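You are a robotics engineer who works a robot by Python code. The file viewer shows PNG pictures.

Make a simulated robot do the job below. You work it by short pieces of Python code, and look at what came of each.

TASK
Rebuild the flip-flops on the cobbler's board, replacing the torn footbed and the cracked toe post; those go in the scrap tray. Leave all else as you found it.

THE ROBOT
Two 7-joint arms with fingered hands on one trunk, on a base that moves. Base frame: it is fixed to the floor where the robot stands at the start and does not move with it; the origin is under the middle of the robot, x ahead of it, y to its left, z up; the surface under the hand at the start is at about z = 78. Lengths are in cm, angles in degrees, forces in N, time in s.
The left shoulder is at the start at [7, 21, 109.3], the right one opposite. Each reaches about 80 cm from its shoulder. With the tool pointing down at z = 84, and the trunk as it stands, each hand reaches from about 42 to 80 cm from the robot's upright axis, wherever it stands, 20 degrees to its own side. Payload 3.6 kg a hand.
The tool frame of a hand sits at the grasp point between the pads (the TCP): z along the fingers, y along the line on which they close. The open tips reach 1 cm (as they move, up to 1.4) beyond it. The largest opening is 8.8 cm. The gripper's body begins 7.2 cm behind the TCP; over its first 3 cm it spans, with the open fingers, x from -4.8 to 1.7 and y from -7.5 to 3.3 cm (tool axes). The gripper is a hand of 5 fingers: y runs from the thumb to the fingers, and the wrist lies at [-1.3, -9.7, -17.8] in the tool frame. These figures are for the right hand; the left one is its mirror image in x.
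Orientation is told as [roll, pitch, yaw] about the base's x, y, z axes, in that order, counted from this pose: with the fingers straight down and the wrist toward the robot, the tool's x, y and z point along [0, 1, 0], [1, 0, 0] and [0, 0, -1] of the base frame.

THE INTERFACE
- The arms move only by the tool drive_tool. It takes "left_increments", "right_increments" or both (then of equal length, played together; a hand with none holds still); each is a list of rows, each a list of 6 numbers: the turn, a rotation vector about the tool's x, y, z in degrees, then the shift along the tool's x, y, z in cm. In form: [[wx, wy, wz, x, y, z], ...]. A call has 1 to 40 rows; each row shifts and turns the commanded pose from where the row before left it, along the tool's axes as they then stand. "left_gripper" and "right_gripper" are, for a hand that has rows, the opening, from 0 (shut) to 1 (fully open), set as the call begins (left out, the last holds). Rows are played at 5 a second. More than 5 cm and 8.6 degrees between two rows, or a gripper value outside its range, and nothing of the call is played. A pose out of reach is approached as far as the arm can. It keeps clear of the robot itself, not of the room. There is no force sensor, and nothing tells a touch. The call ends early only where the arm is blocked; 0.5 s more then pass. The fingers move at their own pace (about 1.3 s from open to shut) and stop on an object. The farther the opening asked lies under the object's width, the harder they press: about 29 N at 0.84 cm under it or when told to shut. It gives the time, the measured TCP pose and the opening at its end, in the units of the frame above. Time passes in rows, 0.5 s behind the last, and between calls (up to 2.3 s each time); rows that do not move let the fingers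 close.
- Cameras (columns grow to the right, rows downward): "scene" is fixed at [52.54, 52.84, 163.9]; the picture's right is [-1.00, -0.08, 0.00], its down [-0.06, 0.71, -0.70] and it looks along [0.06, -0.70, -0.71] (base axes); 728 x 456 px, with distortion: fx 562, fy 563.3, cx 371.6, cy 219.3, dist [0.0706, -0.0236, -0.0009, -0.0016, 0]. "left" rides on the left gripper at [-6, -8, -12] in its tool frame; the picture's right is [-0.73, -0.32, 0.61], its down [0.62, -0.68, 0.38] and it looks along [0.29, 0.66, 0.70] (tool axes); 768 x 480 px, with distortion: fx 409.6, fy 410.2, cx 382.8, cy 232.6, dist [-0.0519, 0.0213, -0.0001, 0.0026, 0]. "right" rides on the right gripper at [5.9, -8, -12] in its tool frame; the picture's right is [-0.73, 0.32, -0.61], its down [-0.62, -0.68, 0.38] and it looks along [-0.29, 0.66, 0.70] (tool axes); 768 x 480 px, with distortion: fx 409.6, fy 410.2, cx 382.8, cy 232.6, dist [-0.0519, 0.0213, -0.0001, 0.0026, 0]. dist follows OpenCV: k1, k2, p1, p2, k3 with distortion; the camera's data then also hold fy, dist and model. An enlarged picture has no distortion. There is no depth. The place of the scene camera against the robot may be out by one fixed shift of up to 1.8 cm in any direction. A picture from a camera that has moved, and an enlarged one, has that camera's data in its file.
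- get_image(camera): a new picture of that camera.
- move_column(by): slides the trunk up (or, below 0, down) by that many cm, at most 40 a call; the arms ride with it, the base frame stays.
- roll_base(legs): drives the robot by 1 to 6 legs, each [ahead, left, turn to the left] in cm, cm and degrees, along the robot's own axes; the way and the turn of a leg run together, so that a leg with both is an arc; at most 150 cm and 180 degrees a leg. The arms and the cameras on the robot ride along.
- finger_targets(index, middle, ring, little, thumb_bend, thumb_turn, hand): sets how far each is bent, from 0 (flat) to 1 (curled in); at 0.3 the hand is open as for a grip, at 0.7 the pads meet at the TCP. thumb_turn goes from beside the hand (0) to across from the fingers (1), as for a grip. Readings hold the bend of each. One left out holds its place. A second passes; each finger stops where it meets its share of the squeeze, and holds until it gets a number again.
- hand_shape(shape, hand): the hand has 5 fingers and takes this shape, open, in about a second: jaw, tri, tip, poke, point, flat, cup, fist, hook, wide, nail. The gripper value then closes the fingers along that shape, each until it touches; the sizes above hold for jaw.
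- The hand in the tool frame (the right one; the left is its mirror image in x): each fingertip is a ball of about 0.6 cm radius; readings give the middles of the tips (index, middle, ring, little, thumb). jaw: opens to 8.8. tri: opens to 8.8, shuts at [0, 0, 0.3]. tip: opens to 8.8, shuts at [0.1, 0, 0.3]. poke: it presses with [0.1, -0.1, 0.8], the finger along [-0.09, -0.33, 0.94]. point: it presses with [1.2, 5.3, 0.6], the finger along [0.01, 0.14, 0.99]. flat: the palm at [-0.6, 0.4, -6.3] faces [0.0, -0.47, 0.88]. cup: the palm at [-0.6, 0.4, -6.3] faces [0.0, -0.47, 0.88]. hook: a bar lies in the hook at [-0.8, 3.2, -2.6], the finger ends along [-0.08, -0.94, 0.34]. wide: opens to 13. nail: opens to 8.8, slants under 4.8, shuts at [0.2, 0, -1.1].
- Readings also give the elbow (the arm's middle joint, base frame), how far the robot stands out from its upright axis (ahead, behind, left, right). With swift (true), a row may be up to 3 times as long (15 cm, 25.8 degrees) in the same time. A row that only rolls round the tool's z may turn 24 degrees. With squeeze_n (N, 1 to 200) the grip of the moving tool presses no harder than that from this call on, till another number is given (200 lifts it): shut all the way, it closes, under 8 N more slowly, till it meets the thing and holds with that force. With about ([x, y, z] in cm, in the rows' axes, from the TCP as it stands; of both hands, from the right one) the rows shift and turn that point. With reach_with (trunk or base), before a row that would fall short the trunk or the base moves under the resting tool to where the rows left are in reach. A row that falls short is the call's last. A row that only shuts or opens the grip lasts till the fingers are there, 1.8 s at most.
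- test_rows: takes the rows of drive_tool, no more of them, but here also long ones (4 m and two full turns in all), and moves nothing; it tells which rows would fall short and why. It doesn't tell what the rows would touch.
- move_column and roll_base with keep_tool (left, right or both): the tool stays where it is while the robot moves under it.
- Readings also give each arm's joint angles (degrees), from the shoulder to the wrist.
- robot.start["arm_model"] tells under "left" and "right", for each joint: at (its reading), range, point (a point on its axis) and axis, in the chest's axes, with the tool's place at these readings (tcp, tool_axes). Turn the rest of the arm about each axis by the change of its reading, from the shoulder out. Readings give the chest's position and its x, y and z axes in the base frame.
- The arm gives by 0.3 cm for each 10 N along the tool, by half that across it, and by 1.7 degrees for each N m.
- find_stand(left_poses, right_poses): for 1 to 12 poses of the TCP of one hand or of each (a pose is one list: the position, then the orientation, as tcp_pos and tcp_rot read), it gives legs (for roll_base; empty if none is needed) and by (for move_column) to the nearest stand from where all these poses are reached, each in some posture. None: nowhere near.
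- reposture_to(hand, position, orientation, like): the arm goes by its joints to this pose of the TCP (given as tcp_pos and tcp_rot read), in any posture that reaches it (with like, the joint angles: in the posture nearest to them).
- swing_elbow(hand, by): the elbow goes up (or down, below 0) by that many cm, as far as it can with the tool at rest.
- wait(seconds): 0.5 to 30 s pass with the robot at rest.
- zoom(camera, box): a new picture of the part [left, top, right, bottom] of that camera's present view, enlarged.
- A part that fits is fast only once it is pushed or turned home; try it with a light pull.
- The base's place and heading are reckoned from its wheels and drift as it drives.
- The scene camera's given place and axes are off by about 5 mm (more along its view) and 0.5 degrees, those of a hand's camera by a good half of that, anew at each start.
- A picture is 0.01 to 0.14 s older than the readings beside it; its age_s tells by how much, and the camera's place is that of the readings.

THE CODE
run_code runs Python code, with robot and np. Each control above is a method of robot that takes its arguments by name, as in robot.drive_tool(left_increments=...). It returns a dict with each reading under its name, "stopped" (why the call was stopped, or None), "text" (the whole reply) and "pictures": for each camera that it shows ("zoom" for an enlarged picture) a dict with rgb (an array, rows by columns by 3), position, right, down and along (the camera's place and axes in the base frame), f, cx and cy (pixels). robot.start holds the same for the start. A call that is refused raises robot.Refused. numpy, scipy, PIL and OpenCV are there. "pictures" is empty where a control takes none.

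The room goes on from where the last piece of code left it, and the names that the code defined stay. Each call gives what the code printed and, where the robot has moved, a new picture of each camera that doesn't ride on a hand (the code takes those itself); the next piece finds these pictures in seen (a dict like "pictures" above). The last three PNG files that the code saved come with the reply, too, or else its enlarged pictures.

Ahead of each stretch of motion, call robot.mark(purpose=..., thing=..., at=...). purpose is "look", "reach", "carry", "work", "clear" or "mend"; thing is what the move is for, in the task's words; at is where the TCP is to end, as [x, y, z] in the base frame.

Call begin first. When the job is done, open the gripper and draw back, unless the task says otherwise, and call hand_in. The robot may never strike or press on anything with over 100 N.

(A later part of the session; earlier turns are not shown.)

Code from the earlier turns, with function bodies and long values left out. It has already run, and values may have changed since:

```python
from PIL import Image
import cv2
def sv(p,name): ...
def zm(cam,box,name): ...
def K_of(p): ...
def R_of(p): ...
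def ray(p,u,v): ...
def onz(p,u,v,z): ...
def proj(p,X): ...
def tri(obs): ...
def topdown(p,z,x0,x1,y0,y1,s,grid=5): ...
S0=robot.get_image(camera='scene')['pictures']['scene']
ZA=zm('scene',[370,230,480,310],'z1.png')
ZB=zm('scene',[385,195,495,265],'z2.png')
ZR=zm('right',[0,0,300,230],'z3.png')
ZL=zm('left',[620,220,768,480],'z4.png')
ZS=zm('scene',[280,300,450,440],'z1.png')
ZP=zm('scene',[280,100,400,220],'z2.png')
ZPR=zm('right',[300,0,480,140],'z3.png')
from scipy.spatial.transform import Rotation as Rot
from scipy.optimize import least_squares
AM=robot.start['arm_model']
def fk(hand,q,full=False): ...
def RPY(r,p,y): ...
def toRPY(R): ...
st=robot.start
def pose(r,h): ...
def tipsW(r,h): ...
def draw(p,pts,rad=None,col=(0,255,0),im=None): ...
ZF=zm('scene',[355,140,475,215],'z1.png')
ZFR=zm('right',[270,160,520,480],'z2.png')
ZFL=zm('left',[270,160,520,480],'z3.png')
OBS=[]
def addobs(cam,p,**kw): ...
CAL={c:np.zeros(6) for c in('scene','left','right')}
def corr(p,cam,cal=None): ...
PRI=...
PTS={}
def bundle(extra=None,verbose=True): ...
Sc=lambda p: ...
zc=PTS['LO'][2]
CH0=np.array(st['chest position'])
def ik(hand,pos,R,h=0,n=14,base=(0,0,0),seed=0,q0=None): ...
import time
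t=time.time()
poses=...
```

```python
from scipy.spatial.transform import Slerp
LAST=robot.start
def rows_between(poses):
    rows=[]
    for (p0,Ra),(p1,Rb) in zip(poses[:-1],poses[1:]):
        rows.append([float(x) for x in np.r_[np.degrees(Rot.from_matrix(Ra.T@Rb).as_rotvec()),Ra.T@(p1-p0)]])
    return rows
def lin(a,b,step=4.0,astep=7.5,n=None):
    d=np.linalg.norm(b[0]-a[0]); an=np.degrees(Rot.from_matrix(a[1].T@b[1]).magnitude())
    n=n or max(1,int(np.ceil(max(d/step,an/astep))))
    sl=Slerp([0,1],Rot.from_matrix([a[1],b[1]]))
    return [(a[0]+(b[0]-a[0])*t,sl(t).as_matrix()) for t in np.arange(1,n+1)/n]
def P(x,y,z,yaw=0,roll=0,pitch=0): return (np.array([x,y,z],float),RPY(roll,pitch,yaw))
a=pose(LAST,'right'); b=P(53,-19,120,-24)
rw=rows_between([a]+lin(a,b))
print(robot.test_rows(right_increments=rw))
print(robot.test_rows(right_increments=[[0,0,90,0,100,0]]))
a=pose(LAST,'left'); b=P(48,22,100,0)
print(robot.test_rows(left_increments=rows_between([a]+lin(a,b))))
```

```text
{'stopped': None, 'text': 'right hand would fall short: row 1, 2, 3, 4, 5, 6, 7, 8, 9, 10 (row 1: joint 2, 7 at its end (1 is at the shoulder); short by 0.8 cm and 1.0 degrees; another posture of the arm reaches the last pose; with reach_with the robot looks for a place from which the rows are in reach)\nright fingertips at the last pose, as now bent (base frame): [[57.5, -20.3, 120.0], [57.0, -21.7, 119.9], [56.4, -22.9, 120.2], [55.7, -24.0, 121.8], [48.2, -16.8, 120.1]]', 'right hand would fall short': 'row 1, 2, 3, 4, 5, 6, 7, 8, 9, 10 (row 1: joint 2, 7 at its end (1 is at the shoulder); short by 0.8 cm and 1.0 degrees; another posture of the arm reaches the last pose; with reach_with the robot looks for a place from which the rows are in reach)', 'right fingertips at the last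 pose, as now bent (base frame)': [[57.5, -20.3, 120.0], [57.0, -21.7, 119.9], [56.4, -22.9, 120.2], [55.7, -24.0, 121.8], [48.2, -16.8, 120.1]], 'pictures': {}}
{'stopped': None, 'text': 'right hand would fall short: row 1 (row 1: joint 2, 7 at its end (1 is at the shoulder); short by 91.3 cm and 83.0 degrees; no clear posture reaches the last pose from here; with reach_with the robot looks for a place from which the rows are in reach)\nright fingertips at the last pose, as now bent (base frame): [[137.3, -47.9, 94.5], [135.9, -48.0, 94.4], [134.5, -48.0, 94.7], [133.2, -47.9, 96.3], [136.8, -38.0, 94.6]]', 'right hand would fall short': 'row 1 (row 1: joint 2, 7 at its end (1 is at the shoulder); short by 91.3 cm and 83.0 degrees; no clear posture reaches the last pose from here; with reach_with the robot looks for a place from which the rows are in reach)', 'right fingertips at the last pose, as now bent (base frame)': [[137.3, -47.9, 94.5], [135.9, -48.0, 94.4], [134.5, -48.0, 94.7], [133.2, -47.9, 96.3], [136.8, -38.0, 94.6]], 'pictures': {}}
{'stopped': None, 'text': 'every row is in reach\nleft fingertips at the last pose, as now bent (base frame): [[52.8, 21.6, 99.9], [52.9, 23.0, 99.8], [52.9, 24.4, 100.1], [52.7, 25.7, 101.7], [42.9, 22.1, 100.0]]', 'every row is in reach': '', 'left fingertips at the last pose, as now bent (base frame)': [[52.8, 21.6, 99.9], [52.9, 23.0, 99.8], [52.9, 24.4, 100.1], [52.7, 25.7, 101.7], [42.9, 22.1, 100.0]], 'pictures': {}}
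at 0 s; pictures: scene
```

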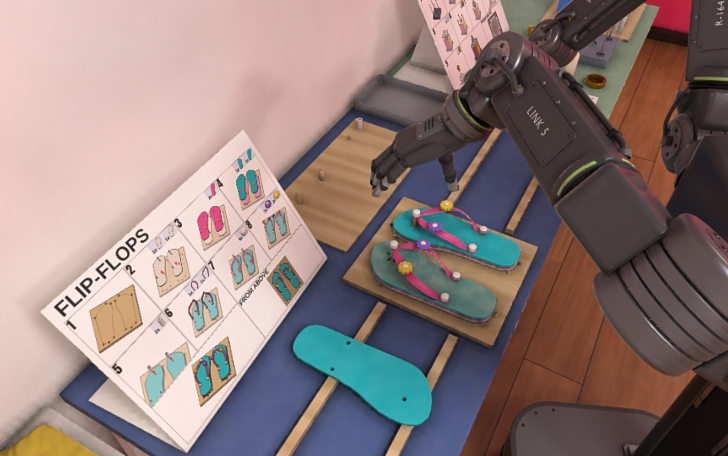

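```python
def test(hand,wps,r=None,long=True):
    a=pose(r or LAST,hand); ps=[a]
    for w in wps: ps+= [w] if long else lin(ps[-1],w)
    t=robot.test_rows(**{hand+'_increments':rows_between(ps)})['text']; return t.split('\n')[0]
print(test('right',[P(52,-22,92,-10)],long=False))
print(test('right',[P(52,-22,92,-10),P(53.3,-18.9,84,-24.5),P(53.3,-18.9,88,-24.5),P(61,-30,86,-24.5),P(61,-30,79.5,-24.5),P(61,-30,88,-24.5),P(43.5,-9.4,88,65),P(43.5,-9.4,81.3,65),P(43.5,-9.4,88,65),P(60,-34,88,65),P(60,-34,79.5,65),P(41.3,-14.5,88,65),P(41.3,-14.5,81.3,65)]))
print(test('right',[P(48,-35,94,10),P(52,-22,92,-10),P(53.3,-18.9,84,-24.5)]))
for h in (0,6,12):
    print(h)
    for k,(p,y) in {'LT':([53.3,-18.9,84],-24.5),'LTup':([53.3,-18.9,92],-24.5),'LO':([43.5,-9.4,81.3],65),'LI':([41.3,-14.5,88],65),'RO':([35.6,-26.8,88],65),'RI':([38,-21.8,88],65),'park':([60,-34,79.5],65),'park40':([60,-34,79.5],40)}.items():
        e,m,q=ik('right',p,RPY(0,0,y),h,n=4); print('  ',k,round(e,2),round(m),q.round(0))
```

```text
right hand would fall short: row 1, 2, 3, 4, 5, 6, 7 (row 1: joint 2 at its end (1 is at the shoulder); short by 0.9 cm and 0.0 degrees; another posture of the arm reaches the last pose; with reach_with the robot looks for a place from which the rows are in reach)
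right hand would fall short: row 1, 10, 11, 12 (row 1: joint 2 at its end (1 is at the shoulder); short by 23.6 cm and 9.0 degrees; another posture of the arm reaches the last pose; with reach_with the robot looks for a place from which the rows are in reach)
right hand would fall short: row 2, 3 (row 2: joint 2, 7 at its end (1 is at the shoulder); short by 13.1 cm and 19.0 degrees; another posture of the arm reaches the last pose; with reach_with the robot looks for a place from which the rows are in reach)
0
   LT 0.0 10 [ 105.   40. -124.  112.   53.  -71.  108.]
   LTup 0.0 11 [ 121.   39. -128.  114.   66.  -70.  103.]
   LO 0.0 25 [ 69.  53. -86. 119.  72. -48.   2.]
   LI 0.0 17 [ 81.  66. -87. 127.  86. -51.  -5.]
   RO 0.0 13 [-11. 120. -14. 131. -40.  24. 118.]
   RI 0.0 13 [-31. 114.  14. 131. 114. -28. -31.]
   park 0.0 21 [ 80.  49. -98.  53. -48.  60. 104.]
   park40 0.0 31 [  82.   57. -101.   71.  -65.   40.  141.]
6
   LT 0.0 11 [  94.   40. -121.  108.   44.  -70.  110.]
   LTup 0.0 11 [ 110.   40. -126.  113.   56.  -70.  108.]
   LO 0.0 30 [ 57.  51. -81. 114.  66. -46.  -2.]
   LI 0.0 19 [  91.   63. -110.  125.   81.  -37.   -3.]
   RO 0.0 15 [-27. 115.  -7. 129. -49.  18. 120.]
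   RI 0.0 15 [ 32.  77. -47. 128. -94.  51. 157.]
   park 0.0 23 [ 72.  44. -95.  43. -46.  58.  96.]
   park40 0.0 39 [ 62.  53. -79.  64. 105. -42. -43.]
12
   LT 0.0 9 [  75.   41. -107.  102.   33.  -72.  106.]
   LTup 0.0 11 [  98.   40. -122.  110.   47.  -70.  110.]
   LO 0.0 37 [ 46.  47. -77. 107.  62. -43.  -9.]
   LI 0.0 24 [ 67.  62. -94. 120.  72. -38.  -6.]
   RO 0.0 21 [ 12.  84. -41. 123. -88.  38. 140.]
   RI 0.0 20 [  12.   68.  -34.  123. -102.   52.  152.]
   park 0.0 18 [ 64.  32. -91.  21. -42.  63.  84.]
   park40 0.0 47 [ 65.  47. -95.  53. -55.  34. 122.]
at 0 s; pictures: scene
```

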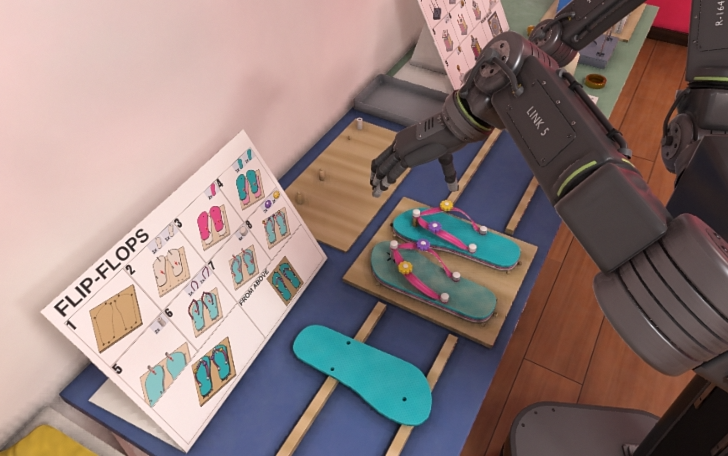

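```python
CMD={}
def upd(r):
    global LAST
    LAST=r
    if r.get('stopped'): print('STOPPED',r['stopped'])
    return r
def show(h,r=None):
    r=r or LAST
    print(h,'t',r['time_s'],r[h+'_tcp_pos'],r[h+'_tcp_rot'],'w',r[h+'_grip_width'],'q',r[h+'_joint angles'],'chest',r['chest position'])
def drive(h,poses,start=None,grip=None,**kw):
    a=start or CMD.get(h) or pose(LAST,h)
    rows=rows_between([a]+list(poses))
    args={h+'_increments':rows}
    if grip is not None: args[h+'_gripper']=float(grip)
    r=upd(robot.drive_tool(**args,**kw)); CMD[h]=poses[-1]
    p,R=pose(r,h); e=p-poses[-1][0]; ea=np.degrees(Rot.from_matrix(R@poses[-1][1].T).as_rotvec())
    if np.linalg.norm(e)>0.6 or np.linalg.norm(ea)>2 or r.get('stopped'): print(r['text'][:600]); 
    show(h); print('   err',e,ea)
    return r
def path(a,wps,step=4.0,astep=7.5):
    ps=[a]
    for w in wps: ps+=lin(ps[-1],w,step,astep)
    return ps[1:]
robot.mark(purpose='reach',thing='new footbed (left hand waits beside it, clear of the board)',at=[48,22,101])
r=upd(robot.move_column(by=8)); show('left'); show('right')
a=pose(LAST,'left')
print(test('left',[P(48,22,101,0)],long=False))
r=drive('left',path(a,[P(48,22,101,0)]),start=a)
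print(r['text'])
L1=robot.get_image(camera='left')['pictures']['left']; sv(L1,'l.png')
R1=robot.get_image(camera='right')['pictures']['right']; sv(R1,'r.png')
```

```text
left t 1.7 [50.59, -4.61, 120.39] [0.1, 0.2, 0.0] w 8.76 q [130.0, 11.3, -99.9, 89.4, 93.1, -80.8, 77.6] chest [0.29, -0.19, 117.15]
right t 1.7 [37.03, -43.32, 102.56] [0.2, 0.1, 0.0] w 8.75 q [3.6, 146.5, -42.4, 129.2, 20.2, 5.4, 107.9] chest [0.29, -0.19, 117.15]
every row is in reach
left t 4.7 [47.85, 22.27, 101.18] [0.0, 0.1, -0.1] w 8.76 q [122.8, 62.2, -124.3, 128.9, 62.3, -62.6, 74.1] chest [0.25, -0.07, 117.5]
   err [-0.15  0.27  0.18] [ 0.   0.1 -0.1]
time_s: 4.7
left_tcp_pos: [47.85, 22.27, 101.18]
left_tcp_rot: [0.0, 0.1, -0.1]
left_grip_width: 8.76
left_shape: jaw
left_bend: [0.3, 0.3, 0.3, 0.3, 0.3, 0.97]
left_fingertips: [[-0.56, 5.0, 0.18], [0.88, 4.95, 0.22], [2.35, 4.97, 0.02], [3.65, 4.86, -1.62], [0.01, -4.92, 0.02]]
left_joint angles: [122.8, 62.2, -124.3, 128.9, 62.3, -62.6, 74.1]
left_elbow: [21.7, 47.42, 125.21]
right_tcp_pos: [37.05, -43.14, 102.61]
right_tcp_rot: [0.1, 0.1, 0.0]
right_grip_width: 8.75
right_shape: jaw
right_bend: [0.3, 0.3, 0.3, 0.3, 0.3, 0.97]
right_fingertips: [[0.46, 4.91, 0.2], [-0.94, 5.0, 0.3], [-2.34, 5.03, 0.04], [-3.64, 4.73, -1.63], [0.04, -5.02, 0.18]]
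right_joint angles: [3.4, 146.2, -42.3, 129.1, 20.2, 5.1, 107.8]
right_elbow: [7.58, -39.79, 141.89]
left joints allow a turn about the tool's z of: [130.0, -90.0]
trunk travel left (down, up): [-70.9, 23.1]
robot x, y, heading: [-0.05, -0.03, 0.0]
stands out: [54.2, 26.7, 54.2, 49.2]
chest position: [0.25, -0.07, 117.5]
chest axes: [[1.0, 0.0001, -0.0018], [-0.0001, 1.0, 0.0003], [0.0018, -0.0003, 1.0]]
at 5 s; pictures: scene, l.png, r.png
```

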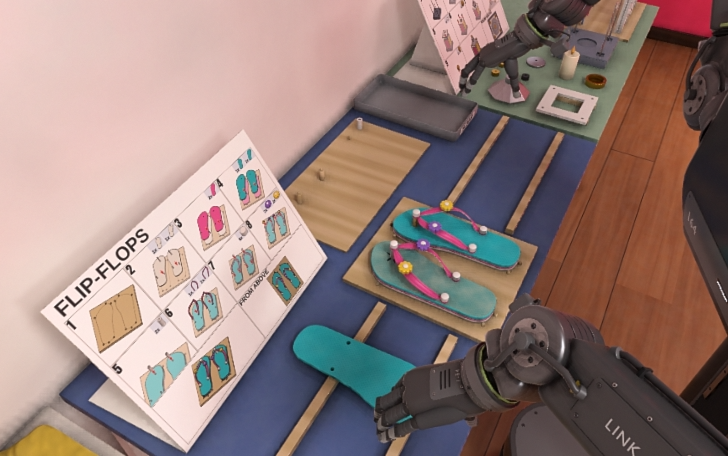

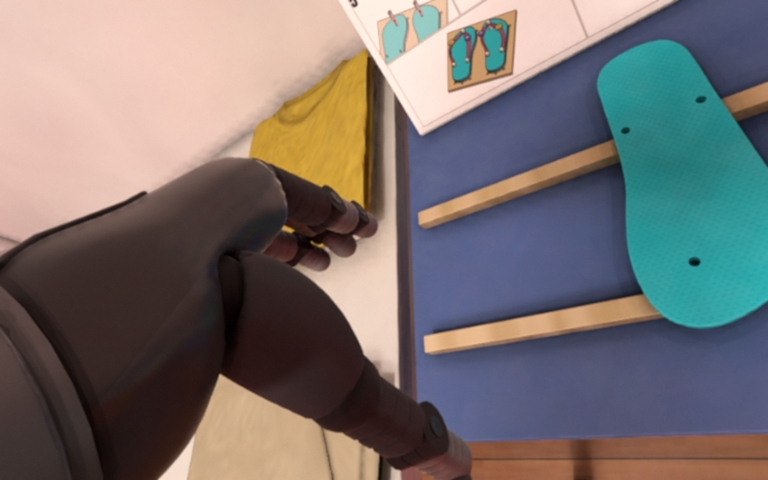

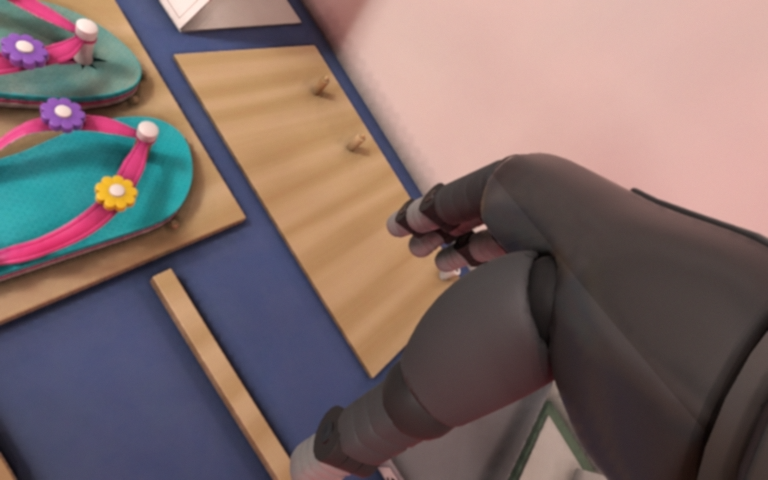

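```python
def cur(cam): return robot.get_image(camera=cam)['pictures'][cam]
def zoomat(cam,X,half=None,full=None,mag=6):
    full=full or cur(cam); H,W=full['rgb'].shape[:2]
    u,v=proj(corr(full,cam),X)[0]
    w=W/mag/2; h=H/mag/2
    u=np.clip(u,w,W-w); v=np.clip(v,h,H-h)
    return robot.zoom(camera=cam,box=[int(u-w),int(v-h),int(u+w),int(v+h)])['pictures']['zoom']
def blob(p,cam,X,kind,rad=0.9,dbg=None):
    q=corr(p,cam); uv=proj(q,X)[0]; d=(X-q['position'])@q['along']; rp=rad*q['f']/d
    im=cv2.GaussianBlur(p['rgb'],(0,0),1.0).astype(float); H,W=im.shape[:2]
    yy,xx=np.mgrid[:H,:W]; roi=(xx-uv[0])**2+(yy-uv[1])**2<rp**2
    if roi.sum()<20: return None
    if kind=='hole':
        g=im[...,1]; lo=np.percentile(g[roi],1); hi=np.percentile(g[roi],70); m=roi&(g<lo+0.62*(hi-lo))
    elif kind=='white':
        g=im.min(2); hi=np.percentile(g[roi],98); lo=np.percentile(g[roi],30); m=roi&(g>(lo+hi)/2)
    n,lab,stt,cen=cv2.connectedComponentsWithStats(m.astype(np.uint8))
    if n<2: return None
    k=1+np.argmax(stt[1:,4]); m=(lab==k).astype(np.uint8)
    c=max(cv2.findContours(m,cv2.RETR_EXTERNAL,cv2.CHAIN_APPROX_NONE)[0],key=len); hull=cv2.convexHull(c); M=cv2.moments(hull)
    u,v=M['m10']/M['m00'],M['m01']/M['m00']
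    if dbg is not None:
        o=np.ascontiguousarray(p['rgb'].copy()); cv2.polylines(o,[hull],True,(0,255,0),1)
        s=int(rp*1.3); t=cv2.getRectSubPix(o,(2*s,2*s),(u,v)); dbg.append(cv2.resize(t,(150,150)))
    return (u,v)
def montage(ts,name,nc=6):
    ts=list(ts)
    while len(ts)%nc: ts.append(np.zeros_like(ts[0]))
    Image.fromarray(np.vstack([np.hstack(ts[i:i+nc]) for i in range(0,len(ts),nc)])).save(name)
def autoobs(cam,names,dbg,full=None):
    full=full or cur(cam)
    for n in names:
        z=zoomat(cam,PTS[n],full=full); uv=blob(z,cam,PTS[n],'hole' if n[0]=='h' else 'white',dbg=dbg)
        if uv: OBS.append((n,cam,z,uv[0],uv[1]))
dbg=[]
autoobs('left',['hT','hA','hB'],dbg); autoobs('right',['Ry','Rp','Lp'],dbg)
montage(dbg,'z1.png'); bundle()
ZT=zm('scene',[330,60,520,180],'z2.png')
Image.fromarray(topdown(Sc(cur('scene')),79,20,90,-95,-10,10,5)).save('z3.png')
```

```text
{'scene': array([ 0.82,  0.57,  0.62, -0.06, -0.03,  0.33]), 'left': array([ 0.01, -0.08, -0.24, -0.16, -0.08,  0.05]), 'right': array([-0.09, -0.05,  0.11, -0.1 , -0.17, -0.01])}
rms 0.013014135903160218
LO [43.36 -9.54 82.18] [('s', 0.01), ('l', 0.0)]
LT [ 53.06 -19.    84.84] [('s', 0.02), ('l', 0.02)]
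Lp [ 47.63 -18.91  85.46] [('s', 0.02), ('l', 0.02), ('r', 0.01)]
Ly [ 50.7  -13.1   85.49] [('s', 0.01), ('l', 0.01)]
RT [ 49.08 -27.79  84.88] [('s', 0.02), ('r', 0.02)]
Rp [ 45.43 -23.78  85.49] [('s', 0.02), ('r', 0.04), ('r', 0.02)]
Ry [ 43.09 -29.93  85.53] [('s', 0.01), ('r', 0.03), ('r', 0.04)]
bFR [ 51.78 -37.84  79.4 ] [('s', 0.02), ('r', 0.02)]
hA [61.69  5.42 80.11] [('l', 0.01), ('s', 0.01), ('l', 0.01)]
hB [59.62  0.29 80.1 ] [('l', 0.0), ('s', 0.01), ('l', 0.01)]
hT [49.72  9.6  80.04] [('l', 0.0), ('s', 0.01), ('l', 0.01)]
peg1 [ 74.04 -34.47  82.  ] [('s', 0.01), ('r', 0.01)]
peg2 [ 70.44 -42.49  82.03] [('s', 0.02), ('r', 0.02)]
at 5 s; pictures: z1.png, z2.png, z3.png
```

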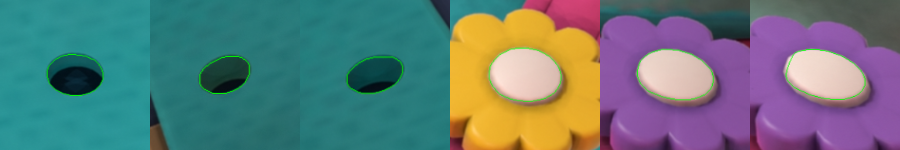

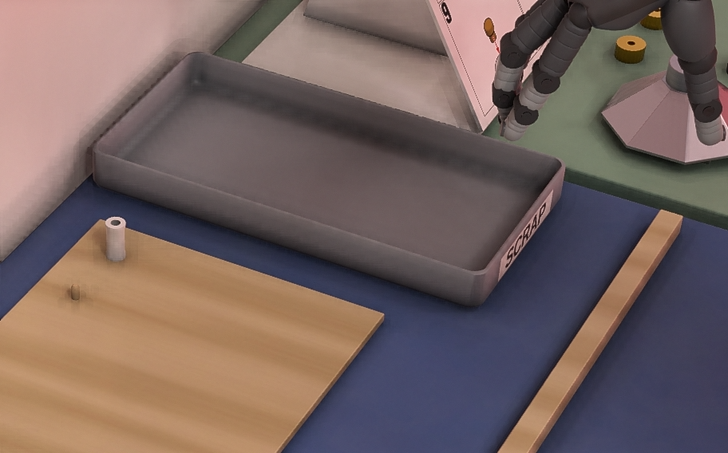

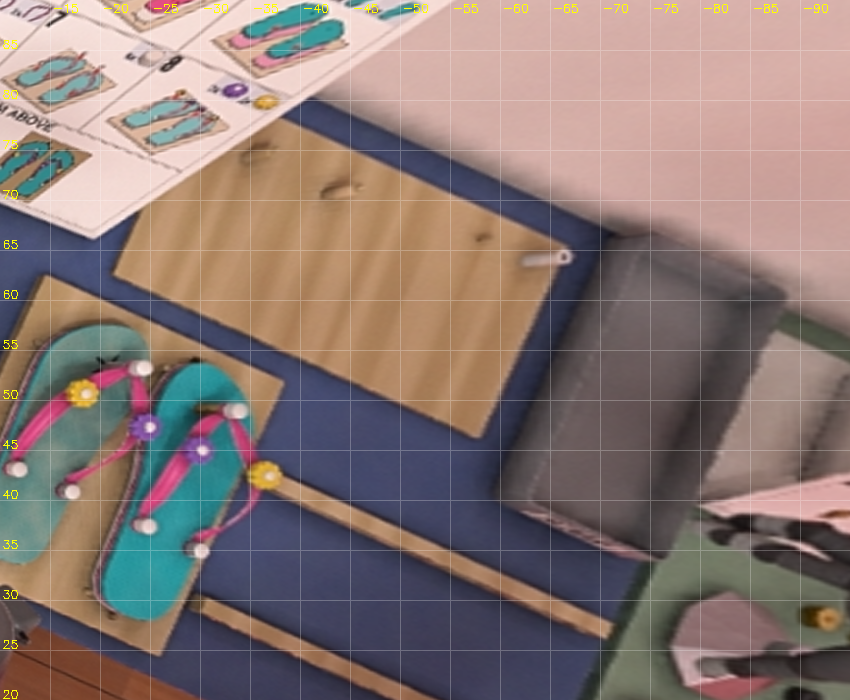

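```python
for h in (0,8,16):
    print('h',h)
    for hand,k,p,y in [('right','fb place -114',[44,-12,81],-114.5),('right','fb pick 65',[58,4,80],65.5),('left','fb place -114',[44,-12,81],-114.5),('left','fb pick 65',[58,4,80],65.5),('left','fb pick -114',[58,4,80],-114.5),('left','fb place 65',[44,-12,81],65.5),
                       ('left','Lstrap',[47,-11,84],-114.5),('left','Rstrap',[42,-23,84],-114.5),('left','Rstrap2',[42,-23,84],-60),('right','tray65',[48,-69,82],65),('right','tray65b',[45,-68,84],65),('right','peg2 20',[68,-36,83],20),('right','peg1 50',[68,-30,83],50)]:
        e,m,q=ik(hand,p,RPY(0,0,y),h,n=5); print('  ',hand,k,round(e,2),round(m),q.round(0))
```

```text
h 0
   right fb place -114 0.0 2 [ 115.   -0. -145.   93.  -56.   77.   -2.]
   right fb pick 65 0.0 33 [ 74.  17. -86.  71.  85. -48. -15.]
   left fb place -114 0.0 29 [  84.    8. -102.   78.  -62.   52.  123.]
   left fb pick 65 0.0 4 [ 102.   -8. -138.   65.  -84.   77.  -46.]
   left fb pick -114 0.0 8 [  86.   10. -114.   41.  -35.   73.   82.]
   left fb place 65 2.37 0 [ 107.  -23. -127.   77.  103.  -81.  156.]
   left Lstrap 0.0 24 [  87.    7. -101.   73.  -56.   57.  118.]
   left Rstrap 0.0 12 [ 81. -11. -92.  62. 110. -59. -50.]
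   left Rstrap2 0.0 18 [ 82.  -5. -96.  87.  59. -55.  41.]
   right tray65 6.56 0 [  85.   60. -144.   14.   -1.   81.   58.]
   right tray65b 4.92 0 [  95.   65. -147.   23.   -7.   81.   59.]
   right peg2 20 0.0 31 [ 74.  44. -76.  51.  91. -50. -19.]
   right peg1 50 0.0 23 [ 84.  33. -99.  33. -49.  58. 117.]
h 8
   right fb place -114 0.0 3 [ 100.    0. -144.   86.  -65.   76.    2.]
   right fb pick 65 0.0 36 [ 63.  13. -81.  61.  79. -45. -23.]
   left fb place -114 0.0 28 [ 71.   6. -98.  70. -72.  53. 118.]
   left fb pick 65 0.0 4 [  87.   -9. -135.   54.  -95.   77.  -46.]
   left fb pick -114 0.05 2 [  72.   -3. -105.   12.  -42.   79.   70.]
   left fb place 65 2.57 0 [  91.  -23. -129.   69.   91.  -81.  157.]
   left Lstrap 0.0 26 [  77.    5. -101.   66.  -62.   55.  113.]
   left Rstrap 0.0 10 [ 70. -13. -92.  54. 103. -57. -57.]
   left Rstrap2 0.0 17 [ 67.  -6. -94.  81.  47. -54.  36.]
   right tray65 7.64 2 [  59.   58.  -53.   11.  109.  -79. -121.]
   right tray65b 5.6 0 [  70.   61. -117.   11.  164.  -81. -125.]
   right peg2 20 0.0 36 [ 64.  37. -67.  39.  89. -45. -29.]
   right peg1 50 0.44 9 [ 70.  21. -52.  11.  94. -62. -75.]
h 16
   right fb place -114 0.0 5 [  86.    0. -142.   73.  -74.   76.    2.]
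   right fb pick 65 0.0 28 [ 58.   5. -84.  43. -91.  37. 140.]
   left fb place -114 0.0 24 [ 58.   1. -91.  56. -79.  54. 107.]
   left fb pick 65 0.0 5 [  68.  -13. -123.   31. -113.   76.  -54.]
   left fb pick -114 2.22 9 [  63.   -3.  -88.   11.  119.  -71. -113.]
   left fb place 65 2.75 0 [  74.  -23. -129.   57.   77.  -81.  155.]
   left Lstrap 0.0 24 [ 65.   1. -96.  53. -69.  56. 104.]
   left Rstrap 0.0 3 [ 59. -20. -89.  36.  99. -56. -71.]
   left Rstrap2 0.0 15 [ 52.  -8. -89.  69.  37. -49.  26.]
   right tray65 9.41 9 [  51.   55.  -59.   11.  121.  -68. -125.]
   right tray65b 7.23 7 [  51.   57.  -63.   11.  125.  -74. -125.]
   right peg2 20 0.76 9 [ 63.  24. -80.  11. 119. -37. -55.]
   right peg1 50 2.45 9 [ 62.  19. -46.  11.  91. -53. -80.]
at 5 s; pictures: none, as the robot has not moved
```

```python
sv(S0,'z1.png')
z=zm('scene',[480,100,728,330],'z2.png')
z=zm('left',[400,330,768,480],'z3.png')
for zz in (10,20,30,40):
    print(zz,[onz(Sc(S0),u,v,zz).round(0) for u,v in [(512,445),(518,415),(545,403),(650,418)]])
U=np.array([np.cos(np.radians(-24.5)),np.sin(np.radians(-24.5)),0]);V=np.array([-U[1],U[0],0])
def uv(X): X=np.array(X,float); return np.array([X[:2]@U[:2],X[:2]@V[:2]]+list(X[2:]))
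for u,v in [(465,456),(597,145)]: print(uv(onz(Sc(S0),u,v,78.2)))
```

```text
10 [array([ 18., -16.,  10.]), array([ 16., -25.,  10.]), array([  8., -29.,  10.]), array([-21., -28.,  10.])]
20 [array([ 20., -12.,  20.]), array([ 18., -20.,  20.]), array([ 11., -24.,  20.]), array([-16., -22.,  20.])]
30 [array([23., -7., 30.]), array([ 20., -15.,  30.]), array([ 13., -19.,  30.]), array([-11., -17.,  30.])]
40 [array([25., -3., 40.]), array([ 23., -10.,  40.]), array([ 16., -13.,  40.]), array([ -7., -12.,  40.])]
[29.69 32.04 78.2 ]
[ 30.77 -53.58  78.2 ]
at 5 s; pictures: z1.png, z2.png, z3.png
```

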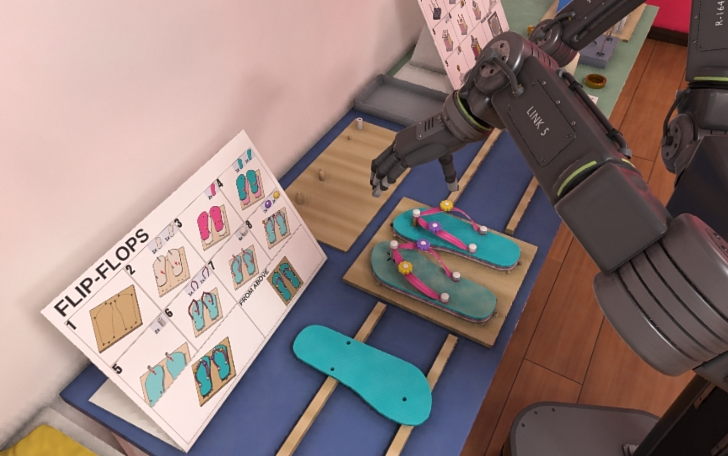

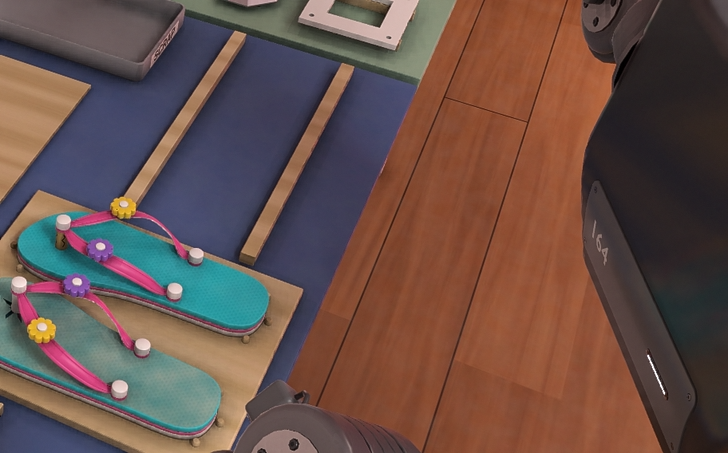

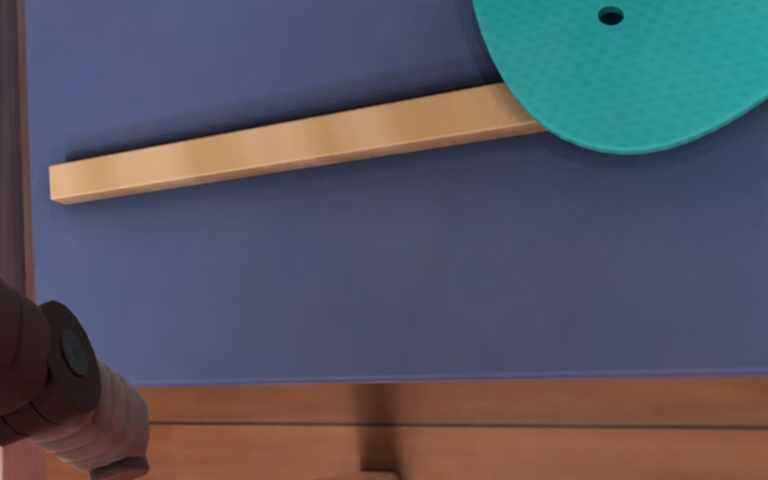

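```python
def rod(a,t):
    c,s=np.cos(t),np.sin(t); K=np.array([[0,-a[2],a[1]],[a[2],0,-a[0]],[-a[1],a[0],0]]); return np.eye(3)+s*K+(1-c)*K@K
AX={h:np.array(AM[h]['axis'])/np.linalg.norm(AM[h]['axis'],axis=1)[:,None] for h in AM}; PT={h:np.array(AM[h]['point']) for h in AM}
def fkj(h,q):
    R=np.eye(3);t=np.zeros(3);A=[];Pp=[];d=np.radians(np.array(q)-AM[h]['at'])
    for i in range(7):
        A.append(R@AX[h][i]);Pp.append(R@PT[h][i]+t);Ri=rod(AX[h][i],d[i]);t=t+R@(PT[h][i]-Ri@PT[h][i]);R=R@Ri
    p=R@np.array(AM[h]['tcp'])+t;A=np.array(A);Pp=np.array(Pp)
    return p,R@np.array(AM[h]['tool_axes']).T,np.vstack([np.cross(A,p-Pp).T,20*A.T])*np.pi/180,Pp
def ikf(h,pos,R,ht=0,base=(0,0,0),q0=None,n=5,it=50):
    rg=np.array(AM[h]['range']);Rb=rod([0,0,1],np.radians(base[2]))
    pc=Rb.T@(np.array(pos)-[base[0],base[1],0])-CH0-[0,0,ht];Rc=Rb.T@R;rs=np.random.RandomState(1);best=None
    seeds=([q0] if q0 is not None else [])+[[70,40,-85,90,70,-50,20],[70,20,-95,70,-65,55,115],[90,0,-130,60,-85,70,-40],[10,70,-35,120,-90,40,140],[60,30,-60,50,100,-60,-80]]
    for q in seeds[:n]:
        q=np.array(q,float)
        for k in range(it):
            p,Rr,J,_=fkj(h,q);E=Rc@Rr.T;e=np.r_[pc-p,20*Rot.from_matrix(E).as_rotvec()]
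            Ji=J.T@np.linalg.inv(J@J.T+1e-4*np.eye(6)*(1+np.linalg.norm(e)));g=np.exp(-(q-rg[:,0])/6)-np.exp(-(rg[:,1]-q)/6);g=g/(np.abs(g).max()+1e-3)*4*(1-k/it)**2
            dq=Ji@e+(np.eye(7)-Ji@J)@g;dq*=min(1,20/np.abs(dq).max());q=np.clip(q+dq,rg[:,0],rg[:,1])
        er=np.linalg.norm(e);m=np.min(np.r_[q-rg[:,0],rg[:,1]-q]);sc=m if er<0.1 else -er
        if best is None or sc>best[0]: best=(sc,q)
    return best
def W(u,v,z): return U*u+V*v+np.array([0,0,z])
tasks=[('right','RO',[35.5,-27,82],65),('right','peg1',[68,-30,83],50),('right','post',[64,-61.5,81],-35),('right','tray',W(70,-42,81),65.5),('left','pick',[58,4,80],65.5),('left','place',[44,-12,81],-114.5),('right','place',[44,-12,81],-114.5)]
t=time.time()
for hd,bu in [(0,0),(0,3),(-12,4),(-24.5,7)]:
    for bv in (0,-8,-16):
        b=W(bu,bv,0);base=(b[0],b[1],hd)
        print(hd,bu,bv,[ (k,[int(round(ikf(h,p,RPY(0,0,y),ht,base,it=30)[0])) for ht in (-5,8)]) for h,k,p,y in tasks])
print(time.time()-t)
```

```text
0 0 0 [('RO', [13, 23]), ('peg1', [19, -1]), ('post', [0, -4]), ('tray', [-7, -6]), ('pick', [3, 5]), ('place', [28, 28]), ('place', [0, 3])]
0 0 -8 [('RO', [13, 24]), ('peg1', [14, -2]), ('post', [27, -3]), ('tray', [-5, -4]), ('pick', [5, 8]), ('place', [30, 31]), ('place', [-2, 0])]
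0 0 -16 [('RO', [18, 28]), ('peg1', [-3, -5]), ('post', [28, -2]), ('tray', [-3, -2]), ('pick', [7, 12]), ('place', [23, 28]), ('place', [-9, -8])]
0 3 0 [('RO', [7, 17]), ('peg1', [25, 33]), ('post', [30, 0]), ('tray', [-6, -5]), ('pick', [4, 6]), ('place', [30, 33]), ('place', [1, 4])]
0 3 -8 [('RO', [7, 18]), ('peg1', [27, 26]), ('post', [26, 30]), ('tray', [-6, -3]), ('pick', [6, 8]), ('place', [27, 31]), ('place', [0, 0])]
0 3 -16 [('RO', [12, 23]), ('peg1', [20, -2]), ('post', [27, 31]), ('tray', [0, 4]), ('pick', [7, 11]), ('place', [27, 29]), ('place', [-7, -6])]
-12 4 0 [('RO', [12, 22]), ('peg1', [20, -1]), ('post', [22, -3]), ('tray', [-5, -5]), ('pick', [4, 6]), ('place', [31, 38]), ('place', [0, 1])]
-12 4 -8 [('RO', [14, 24]), ('peg1', [-1, -3]), ('post', [28, -3]), ('tray', [-5, -3]), ('pick', [4, 7]), ('place', [29, 37]), ('place', [-5, -4])]
-12 4 -16 [('RO', [21, 30]), ('peg1', [-3, -5]), ('post', [28, -2]), ('tray', [-1, -1]), ('pick', [4, 10]), ('place', [21, 31]), ('place', [-16, -17])]
-24.5 7 0 [('RO', [15, 25]), ('peg1', [0, -3]), ('post', [-1, -4]), ('tray', [-7, -5]), ('pick', [0, 4]), ('place', [20, 30]), ('place', [-3, -3])]
-24.5 7 -8 [('RO', [18, 28]), ('peg1', [-3, -5]), ('post', [0, -4]), ('tray', [-6, -3]), ('pick', [-3, 4]), ('place', [20, 30]), ('place', [-13, -13])]
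-24.5 7 -16 [('RO', [26, 35]), ('peg1', [-5, -7]), ('post', [-1, -4]), ('tray', [-1, -2]), ('pick', [-4, 6]), ('place', [23, 34]), ('place', [-24, -24])]
5.750484943389893
at 5 s; pictures: none, as the robot has not moved
```

```python
tasks=[('right','RO',[35.5,-27,82],65,0,0),('right','LT',[53,-19,84],-24,0,0),('right','peg1',W(76,1,83),45,0,0),('right','peg2',W(76,-7,83),45,0,0),('right','post',[64,-61.5,81],-35,0,0),('right','tray',W(71,-42,81),65.5,0,0),('right','tray-114',W(76,-42,81),-114.5,0,0),('left','pick',[58,4,80],65.5,0,0),('left','place',[44,-12,81],-114.5,0,0),('left','Rstrap',[42,-23,84],-100,0,0)]
for hd,bu in [(0,2),(8,1)]:
    for bv in (-10,-15,-20):
        b=W(bu,bv,0);base=(b[0],b[1],hd)
        print(hd,bu,bv,[ (k,[int(round(ikf(h,p,RPY(ro,pi,y),ht,base,it=30)[0])) for ht in (-6,2,10)]) for h,k,p,y,ro,pi in tasks])
for u,v in [(474,273),(566,160),(190,50),(93,150)]: print('rim',uv(onz(Sc(ZT),u,v,81.3)))
for u,v in [(477,307),(94,182)]: print('foot',uv(onz(Sc(ZT),u,v,78.3)))
print('post',uv(onz(Sc(ZT),116,258,79.1)),'pin',uv(onz(Sc(ZT),75,297,79.1)))
```

```text
0 2 -10 [('RO', [10, 14, 23]), ('LT', [16, 15, 13]), ('peg1', [23, 0, -3]), ('peg2', [24, 29, 0]), ('post', [27, 35, -1]), ('tray', [-7, -2, -3]), ('tray-114', [0, 6, -2]), ('pick', [6, 8, 10]), ('place', [28, 28, 30]), ('Rstrap', [26, 32, 31])]
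0 2 -15 [('RO', [13, 18, 26]), ('LT', [17, 17, 17]), ('peg1', [-1, -2, -4]), ('peg2', [24, 24, -2]), ('post', [28, 32, -1]), ('tray', [-2, -3, -2]), ('tray-114', [0, 3, -1]), ('pick', [7, 9, 12]), ('place', [26, 28, 30]), ('Rstrap', [33, 35, 36])]
0 2 -20 [('RO', [18, 23, 31]), ('LT', [16, 17, 18]), ('peg1', [-3, -4, -6]), ('peg2', [9, -1, -3]), ('post', [30, 31, -1]), ('tray', [0, 5, -1]), ('tray-114', [-1, 1, -1]), ('pick', [8, 11, 15]), ('place', [21, 25, 27]), ('Rstrap', [28, 33, 36])]
8 1 -10 [('RO', [6, 11, 20]), ('LT', [13, 12, 10]), ('peg1', [27, 32, -1]), ('peg2', [26, 32, 30]), ('post', [25, 35, 23]), ('tray', [-8, -2, -3]), ('tray-114', [0, 7, -1]), ('pick', [5, 7, 9]), ('place', [25, 28, 25]), ('Rstrap', [21, 20, 18])]
8 1 -15 [('RO', [9, 14, 22]), ('LT', [14, 15, 14]), ('peg1', [25, 9, -3]), ('peg2', [27, 32, 17]), ('post', [23, 33, 26]), ('tray', [-3, -2, -1]), ('tray-114', [-1, 4, 0]), ('pick', [6, 9, 12]), ('place', [21, 24, 24]), ('Rstrap', [26, 25, 23])]
8 1 -20 [('RO', [14, 18, 26]), ('LT', [15, 16, 17]), ('peg1', [-1, -2, -4]), ('peg2', [26, 28, -2]), ('post', [24, 30, 22]), ('tray', [0, 6, 0]), ('tray-114', [-2, 2, 7]), ('pick', [8, 11, -1]), ('place', [15, 18, 18]), ('Rstrap', [28, 28, 27])]
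rim [ 61.68 -37.33  81.3 ]
rim [ 61.34 -52.2   81.3 ]
rim [ 90.3  -52.01  81.3 ]
rim [ 89.84 -37.4   81.3 ]
foot [ 61.39 -37.96  78.3 ]
foot [ 90.14 -37.94  78.3 ]
post [ 83.82 -30.09  79.1 ] pin [ 84.01 -25.14  79.1 ]
at 5 s; pictures: none, as the robot has not moved
```

```python
def leanR(yaw,ax=0,ay=0): return RPY(0,0,yaw)@Rot.from_rotvec(np.radians([ax,ay,0])).as_matrix()
for name,base in [('here',(0,0,0)),('r12',tuple(W(1,-12,0)[:2])+(0,))]:
  for yaw in (55,):
    for ax in (0,-15,15):
        for ay in (0,-15,15):
            R=leanR(yaw,ax,ay)
            print(name,yaw,ax,ay,'toolz uv',uv(R[:,2]),[int(round(ikf('right',W(68,-42,83),R,ht,base,it=30)[0])) for ht in (-8,0,8)])
for ht in (8,14,20):
    print(ht,[ (uu,np.round(ikf('left',W(uu,28.5,80),RPY(0,0,65.5),ht,it=50)[0])) for uu in (48,52,56,60)])
```

```text
here 55 0 0 toolz uv [ 0.  0. -1.] [-6, -4, -4]
here 55 0 -15 toolz uv [ 0.25 -0.05 -0.97] [-1, 4, -1]
here 55 0 15 toolz uv [-0.25  0.05 -0.97] [-11, -8, -7]
here 55 -15 0 toolz uv [ 0.05  0.25 -0.97] [-8, -6, -6]
here 55 -15 -15 toolz uv [ 0.3   0.2  -0.93] [-5, -2, -3]
here 55 -15 15 toolz uv [-0.2   0.3  -0.93] [-12, -11, -9]
here 55 15 0 toolz uv [-0.05 -0.25 -0.97] [-5, -1, -2]
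here 55 15 -15 toolz uv [ 0.2  -0.3  -0.93] [16, 16, 23]
here 55 15 15 toolz uv [-0.3  -0.2  -0.93] [-10, -6, -6]
r12 55 0 0 toolz uv [ 0.  0. -1.] [0, 7, 10]
r12 55 0 -15 toolz uv [ 0.25 -0.05 -0.97] [17, 27, 34]
r12 55 0 15 toolz uv [-0.25  0.05 -0.97] [-10, -6, -3]
r12 55 -15 0 toolz uv [ 0.05  0.25 -0.97] [-1, 0, -1]
r12 55 -15 -15 toolz uv [ 0.3   0.2  -0.93] [16, 22, 21]
r12 55 -15 15 toolz uv [-0.2   0.3  -0.93] [-11, -6, -4]
r12 55 15 0 toolz uv [-0.05 -0.25 -0.97] [-1, 8, 16]
r12 55 15 -15 toolz uv [ 0.2  -0.3  -0.93] [13, 25, 36]
r12 55 15 15 toolz uv [-0.3  -0.2  -0.93] [-9, -6, -2]
8 [(48, np.float64(6.0)), (52, np.float64(5.0)), (56, np.float64(-0.0)), (60, np.float64(-3.0))]
14 [(48, np.float64(7.0)), (52, np.float64(7.0)), (56, np.float64(-2.0)), (60, np.float64(-6.0))]
20 [(48, np.float64(9.0)), (52, np.float64(-2.0)), (56, np.float64(-4.0)), (60, np.float64(-7.0))]
at 5 s; pictures: none, as the robot has not moved
```

```python
b=W(1.5,-12,0)
robot.mark(purpose='reach',thing='flip-flops, spare parts and scrap tray (side step so that all are in reach)',at=[37+b[0],-43.2+b[1],102.6])
r=upd(robot.roll_base(legs=[[float(b[0]),float(b[1]),0.0]],keep_tool='left')); CMD.clear()
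print(r['text'])
S2=cur('scene'); print(S2['position'],S2['right'])
R2=cur('right'); sv(R2,'r.png')
```

```text
time_s: 8.0
left_tcp_pos: [47.8, 22.39, 101.21]
left_tcp_rot: [0.0, 0.1, 0.0]
left_grip_width: 8.76
left_shape: jaw
left_bend: [0.3, 0.3, 0.3, 0.3, 0.3, 0.97]
left_fingertips: [[-0.56, 5.0, 0.18], [0.88, 4.95, 0.22], [2.35, 4.97, 0.02], [3.65, 4.86, -1.62], [0.01, -4.92, 0.02]]
left_joint angles: [122.2, 74.9, -123.8, 114.3, 70.6, -55.9, 45.8]
left_elbow: [12.95, 38.77, 121.79]
right_tcp_pos: [33.34, -54.55, 102.52]
right_tcp_rot: [0.1, 0.1, 0.1]
right_grip_width: 8.75
right_shape: jaw
right_bend: [0.3, 0.3, 0.3, 0.3, 0.3, 0.97]
right_fingertips: [[0.46, 4.91, 0.2], [-0.94, 5.0, 0.3], [-2.34, 5.03, 0.04], [-3.64, 4.73, -1.63], [0.04, -5.02, 0.18]]
right_joint angles: [3.4, 146.2, -42.3, 129.1, 20.2, 5.1, 107.9]
right_elbow: [3.82, -51.22, 141.84]
trunk travel left (down, up): [-71.0, 23.0]
robot x, y, heading: [-3.43, -11.56, 0.3]
stands out: [57.9, 26.7, 57.1, 49.2]
chest position: [-3.41, -11.4, 117.47]
chest axes: [[1.0, 0.0012, -0.0018], [-0.0012, 1.0, -0.0002], [0.0018, 0.0002, 1.0]]
[ 52.54  52.84 163.9 ] [-1.   -0.08  0.  ]
at 8 s; pictures: scene, r.png
```

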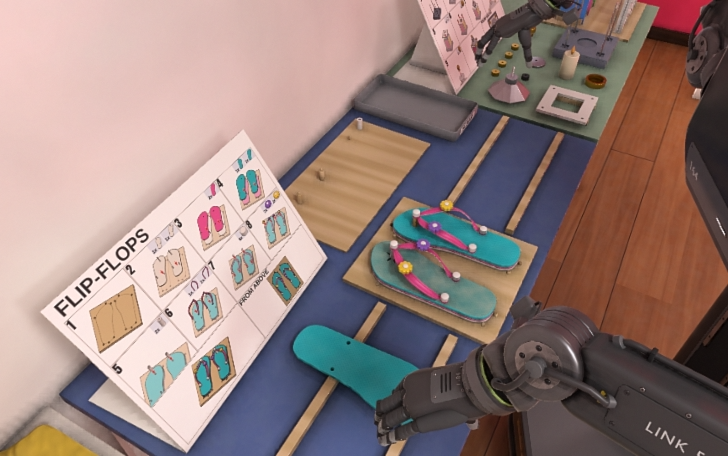

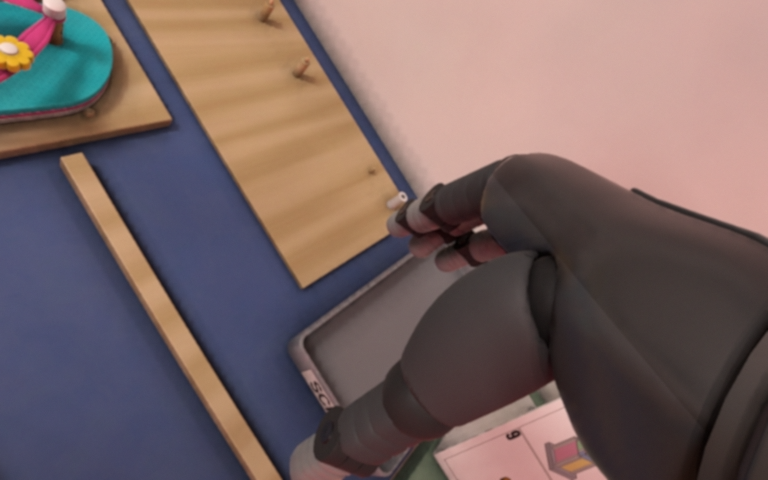

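```python
for o in OBS:
    if o[1]!='scene': o[2]['pre']=True
CAL['odo']=np.zeros(6); PRI['odo']=np.array([.25,.25,.01,.01,.01,.25])
def corr(p,cam,cal=None):
    cal=cal or CAL; c=cal[cam]; R=R_of(p); Uu,_,Vt=np.linalg.svd(R); R=Uu@Vt
    q=dict(p); pos=np.array(p['position'],float)+R.T@c[:3]
    R2=Rot.from_rotvec(np.radians(c[3:])).as_matrix()@R
    if p.get('pre'):
        o=cal['odo']; Ro=Rot.from_rotvec(np.radians(o[3:])).as_matrix(); pos=Ro@pos+o[:3]; R2=R2@Ro.T
    q['position']=pos; q['right'],q['down'],q['along']=R2; return q
def bundle(extra=None,verbose=True):
    names=sorted(set(o[0] for o in OBS)); names=[n for n in names if sum(o[0]==n for o in OBS)>1]
    ob=[o for o in OBS if o[0] in names]
    X0=[tri([(corr(o[2],o[1]),o[3],o[4]) for o in ob if o[0]==n])[0] for n in names]
    cams=list(CAL); nc=6*len(cams)
    # rays in camera frame, once
    pre=[]
    for n,cam,p,u,v in ob:
        o,r=ray(p,u,v); R=R_of(p); rc=np.linalg.solve(R.T,r); Uu,_,Vt=np.linalg.svd(R)
        pre.append((names.index(n),cams.index(cam),o,Uu@Vt,rc/np.linalg.norm(rc),bool(p.get('pre'))))
    ni=np.array([a[0] for a in pre]);ci=np.array([a[1] for a in pre]);O=np.array([a[2] for a in pre]);Rm=np.array([a[3] for a in pre]);rc=np.array([a[4] for a in pre]);fl=np.array([a[5] for a in pre])
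    def un(x): return {c:x[6*i:6*i+6] for i,c in enumerate(cams)},{n:x[nc+3*i:nc+3+3*i] for i,n in enumerate(names)}
    def res(x,raw=False):
        C=x[:nc].reshape(-1,6);Pn=x[nc:].reshape(-1,3)
        pos=O+np.einsum('nji,nj->ni',Rm,C[ci,:3]); R2=Rot.from_rotvec(np.radians(C[:,3:])).as_matrix()[ci]@Rm
        d=np.einsum('nji,nj->ni',R2,rc); o=C[cams.index('odo')];Ro=Rot.from_rotvec(np.radians(o[3:])).as_matrix()
        pos[fl]=pos[fl]@Ro.T+o[:3]; d[fl]=d[fl]@Ro.T
        e=Pn[ni]-pos; e=e-d*(e*d).sum(1)[:,None]
        if raw: return e
        r=[e.ravel()/0.05]+[C[i]/PRI[c] for i,c in enumerate(cams)]
        if extra: r.append(np.array(extra(*un(x))))
        return np.concatenate(r)
    s=least_squares(res,np.r_[np.concatenate([CAL[c] for c in cams]),np.ravel(X0)],loss='soft_l1',f_scale=2)
    cal,Pp=un(s.x); CAL.update({c:cal[c].copy() for c in cams}); PTS.update({n:Pp[n].copy() for n in Pp})
    e=res(s.x,True)
    print(CAL); print('rms',np.sqrt((e**2).sum(1).mean()).round(3))
    if verbose:
        for n in names: print(n,Pp[n],' '.join('%s%.2f'%(o[1][0],np.linalg.norm(e[i])) for i,o in enumerate(ob) if o[0]==n))
dbg=[]
autoobs('left',['hT','hA','hB'],dbg); autoobs('right',['Ry'],dbg)
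montage(dbg,'z1.png')
ZA2=zm('right',[250,0,450,220],'z2.png')
ZP2=zm('scene',[320,105,400,160],'z3.png')
```

```text
at 8 s; pictures: z1.png, z2.png, z3.png
```

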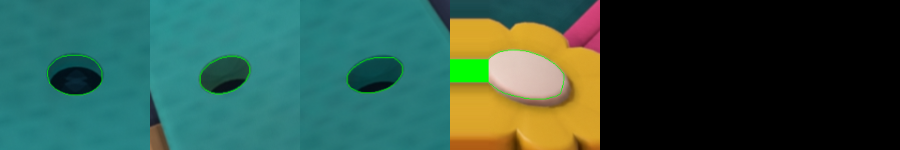

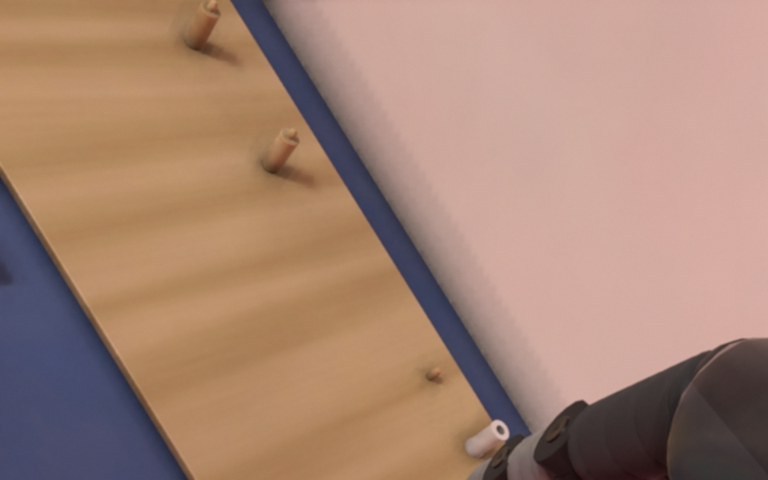

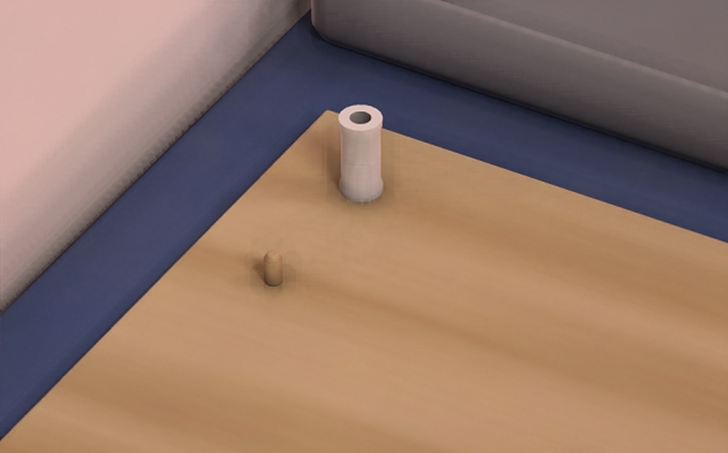

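```python
addobs('right',ZA2,post=(500.5,429.5),spin=(438,370),peg2=(292,130))
addobs('scene',ZP2,post=(360.5,117.5),spin=(273,252))
bundle()
BASE=(-3.55,-11.3,0)
tp=PTS['LT']+np.array([-1.5,-1.5,9])
m,q=ikf('right',tp,RPY(0,0,-24.5),8,BASE,q0=[65,40,-85,95,40,-60,60],n=1); print(m,q)
q0=np.array(LAST['right_joint angles'])
for t in np.linspace(0,1,9):
    p,R,_,Pp=fkj('right',q0+(q-q0)*t); off=np.array(LAST['chest position']); print(p+off,Pp[3]+off)
```

```text
{'scene': array([0.88, 0.33, 0.72, 0.05, 0.01, 0.47]), 'left': array([-0.01, -0.06, -0.25, -0.13, -0.08,  0.06]), 'right': array([-0.08, -0.05,  0.15, -0.16, -0.11,  0.14]), 'odo': array([-0. , -0.2, -0. ,  0. ,  0. ,  0.1])}
rms 0.023
LO [43.35 -9.65 82.17] s0.01 l0.01
LT [ 53.08 -19.1   84.8 ] s0.02 l0.02
Lp [ 47.63 -19.03  85.42] s0.01 l0.03 r0.03
Ly [ 50.7  -13.2   85.47] s0.01 l0.01
RT [ 49.11 -27.89  84.84] s0.02 r0.02
Rp [ 45.45 -23.89  85.45] s0.01 r0.03 r0.02
Ry [ 43.15 -30.05  85.5 ] s0.01 r0.01 r0.06 r0.06
bFR [ 51.84 -37.91  79.36] s0.04 r0.04
hA [61.64  5.35 80.1 ] l0.01 s0.01 l0.01 l0.03
hB [59.59  0.22 80.09] l0.00 s0.01 l0.02 l0.03
hT [49.67  9.51 80.06] l0.01 s0.01 l0.01 l0.01
peg1 [ 74.07 -34.46  81.96] s0.01 r0.01
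peg2 [ 70.5  -42.48  81.99] s0.00 r0.01 r0.01
post [ 63.95 -62.5   81.57] r0.01 s0.01
spin [ 66.06 -57.79  79.93] r0.03 s0.03
3.808973657231647 [ 102.1    24.82 -115.74  102.59   59.36  -77.19  110.15]
[ 33.16 -54.41 102.9 ] [  4.02 -50.94 142.04]
[ 34.82 -58.05 100.77] [  0.08 -56.89 135.77]
[ 37.05 -58.25  96.25] [ -0.61 -60.97 128.02]
[ 40.53 -54.31  91.3 ] [  2.18 -62.92 120.51]
[ 44.57 -46.95  87.83] [  7.89 -62.63 114.85]
[ 47.92 -37.98  86.69] [ 15.26 -60.19 112.18]
[ 49.87 -29.62  87.6 ] [ 22.71 -55.81 112.91]
[ 50.79 -23.57  90.  ] [ 28.65 -49.85 116.67]
[ 51.55 -20.43  93.93] [ 31.91 -42.76 122.43]
at 8 s; pictures: none, as the robot has not moved
```

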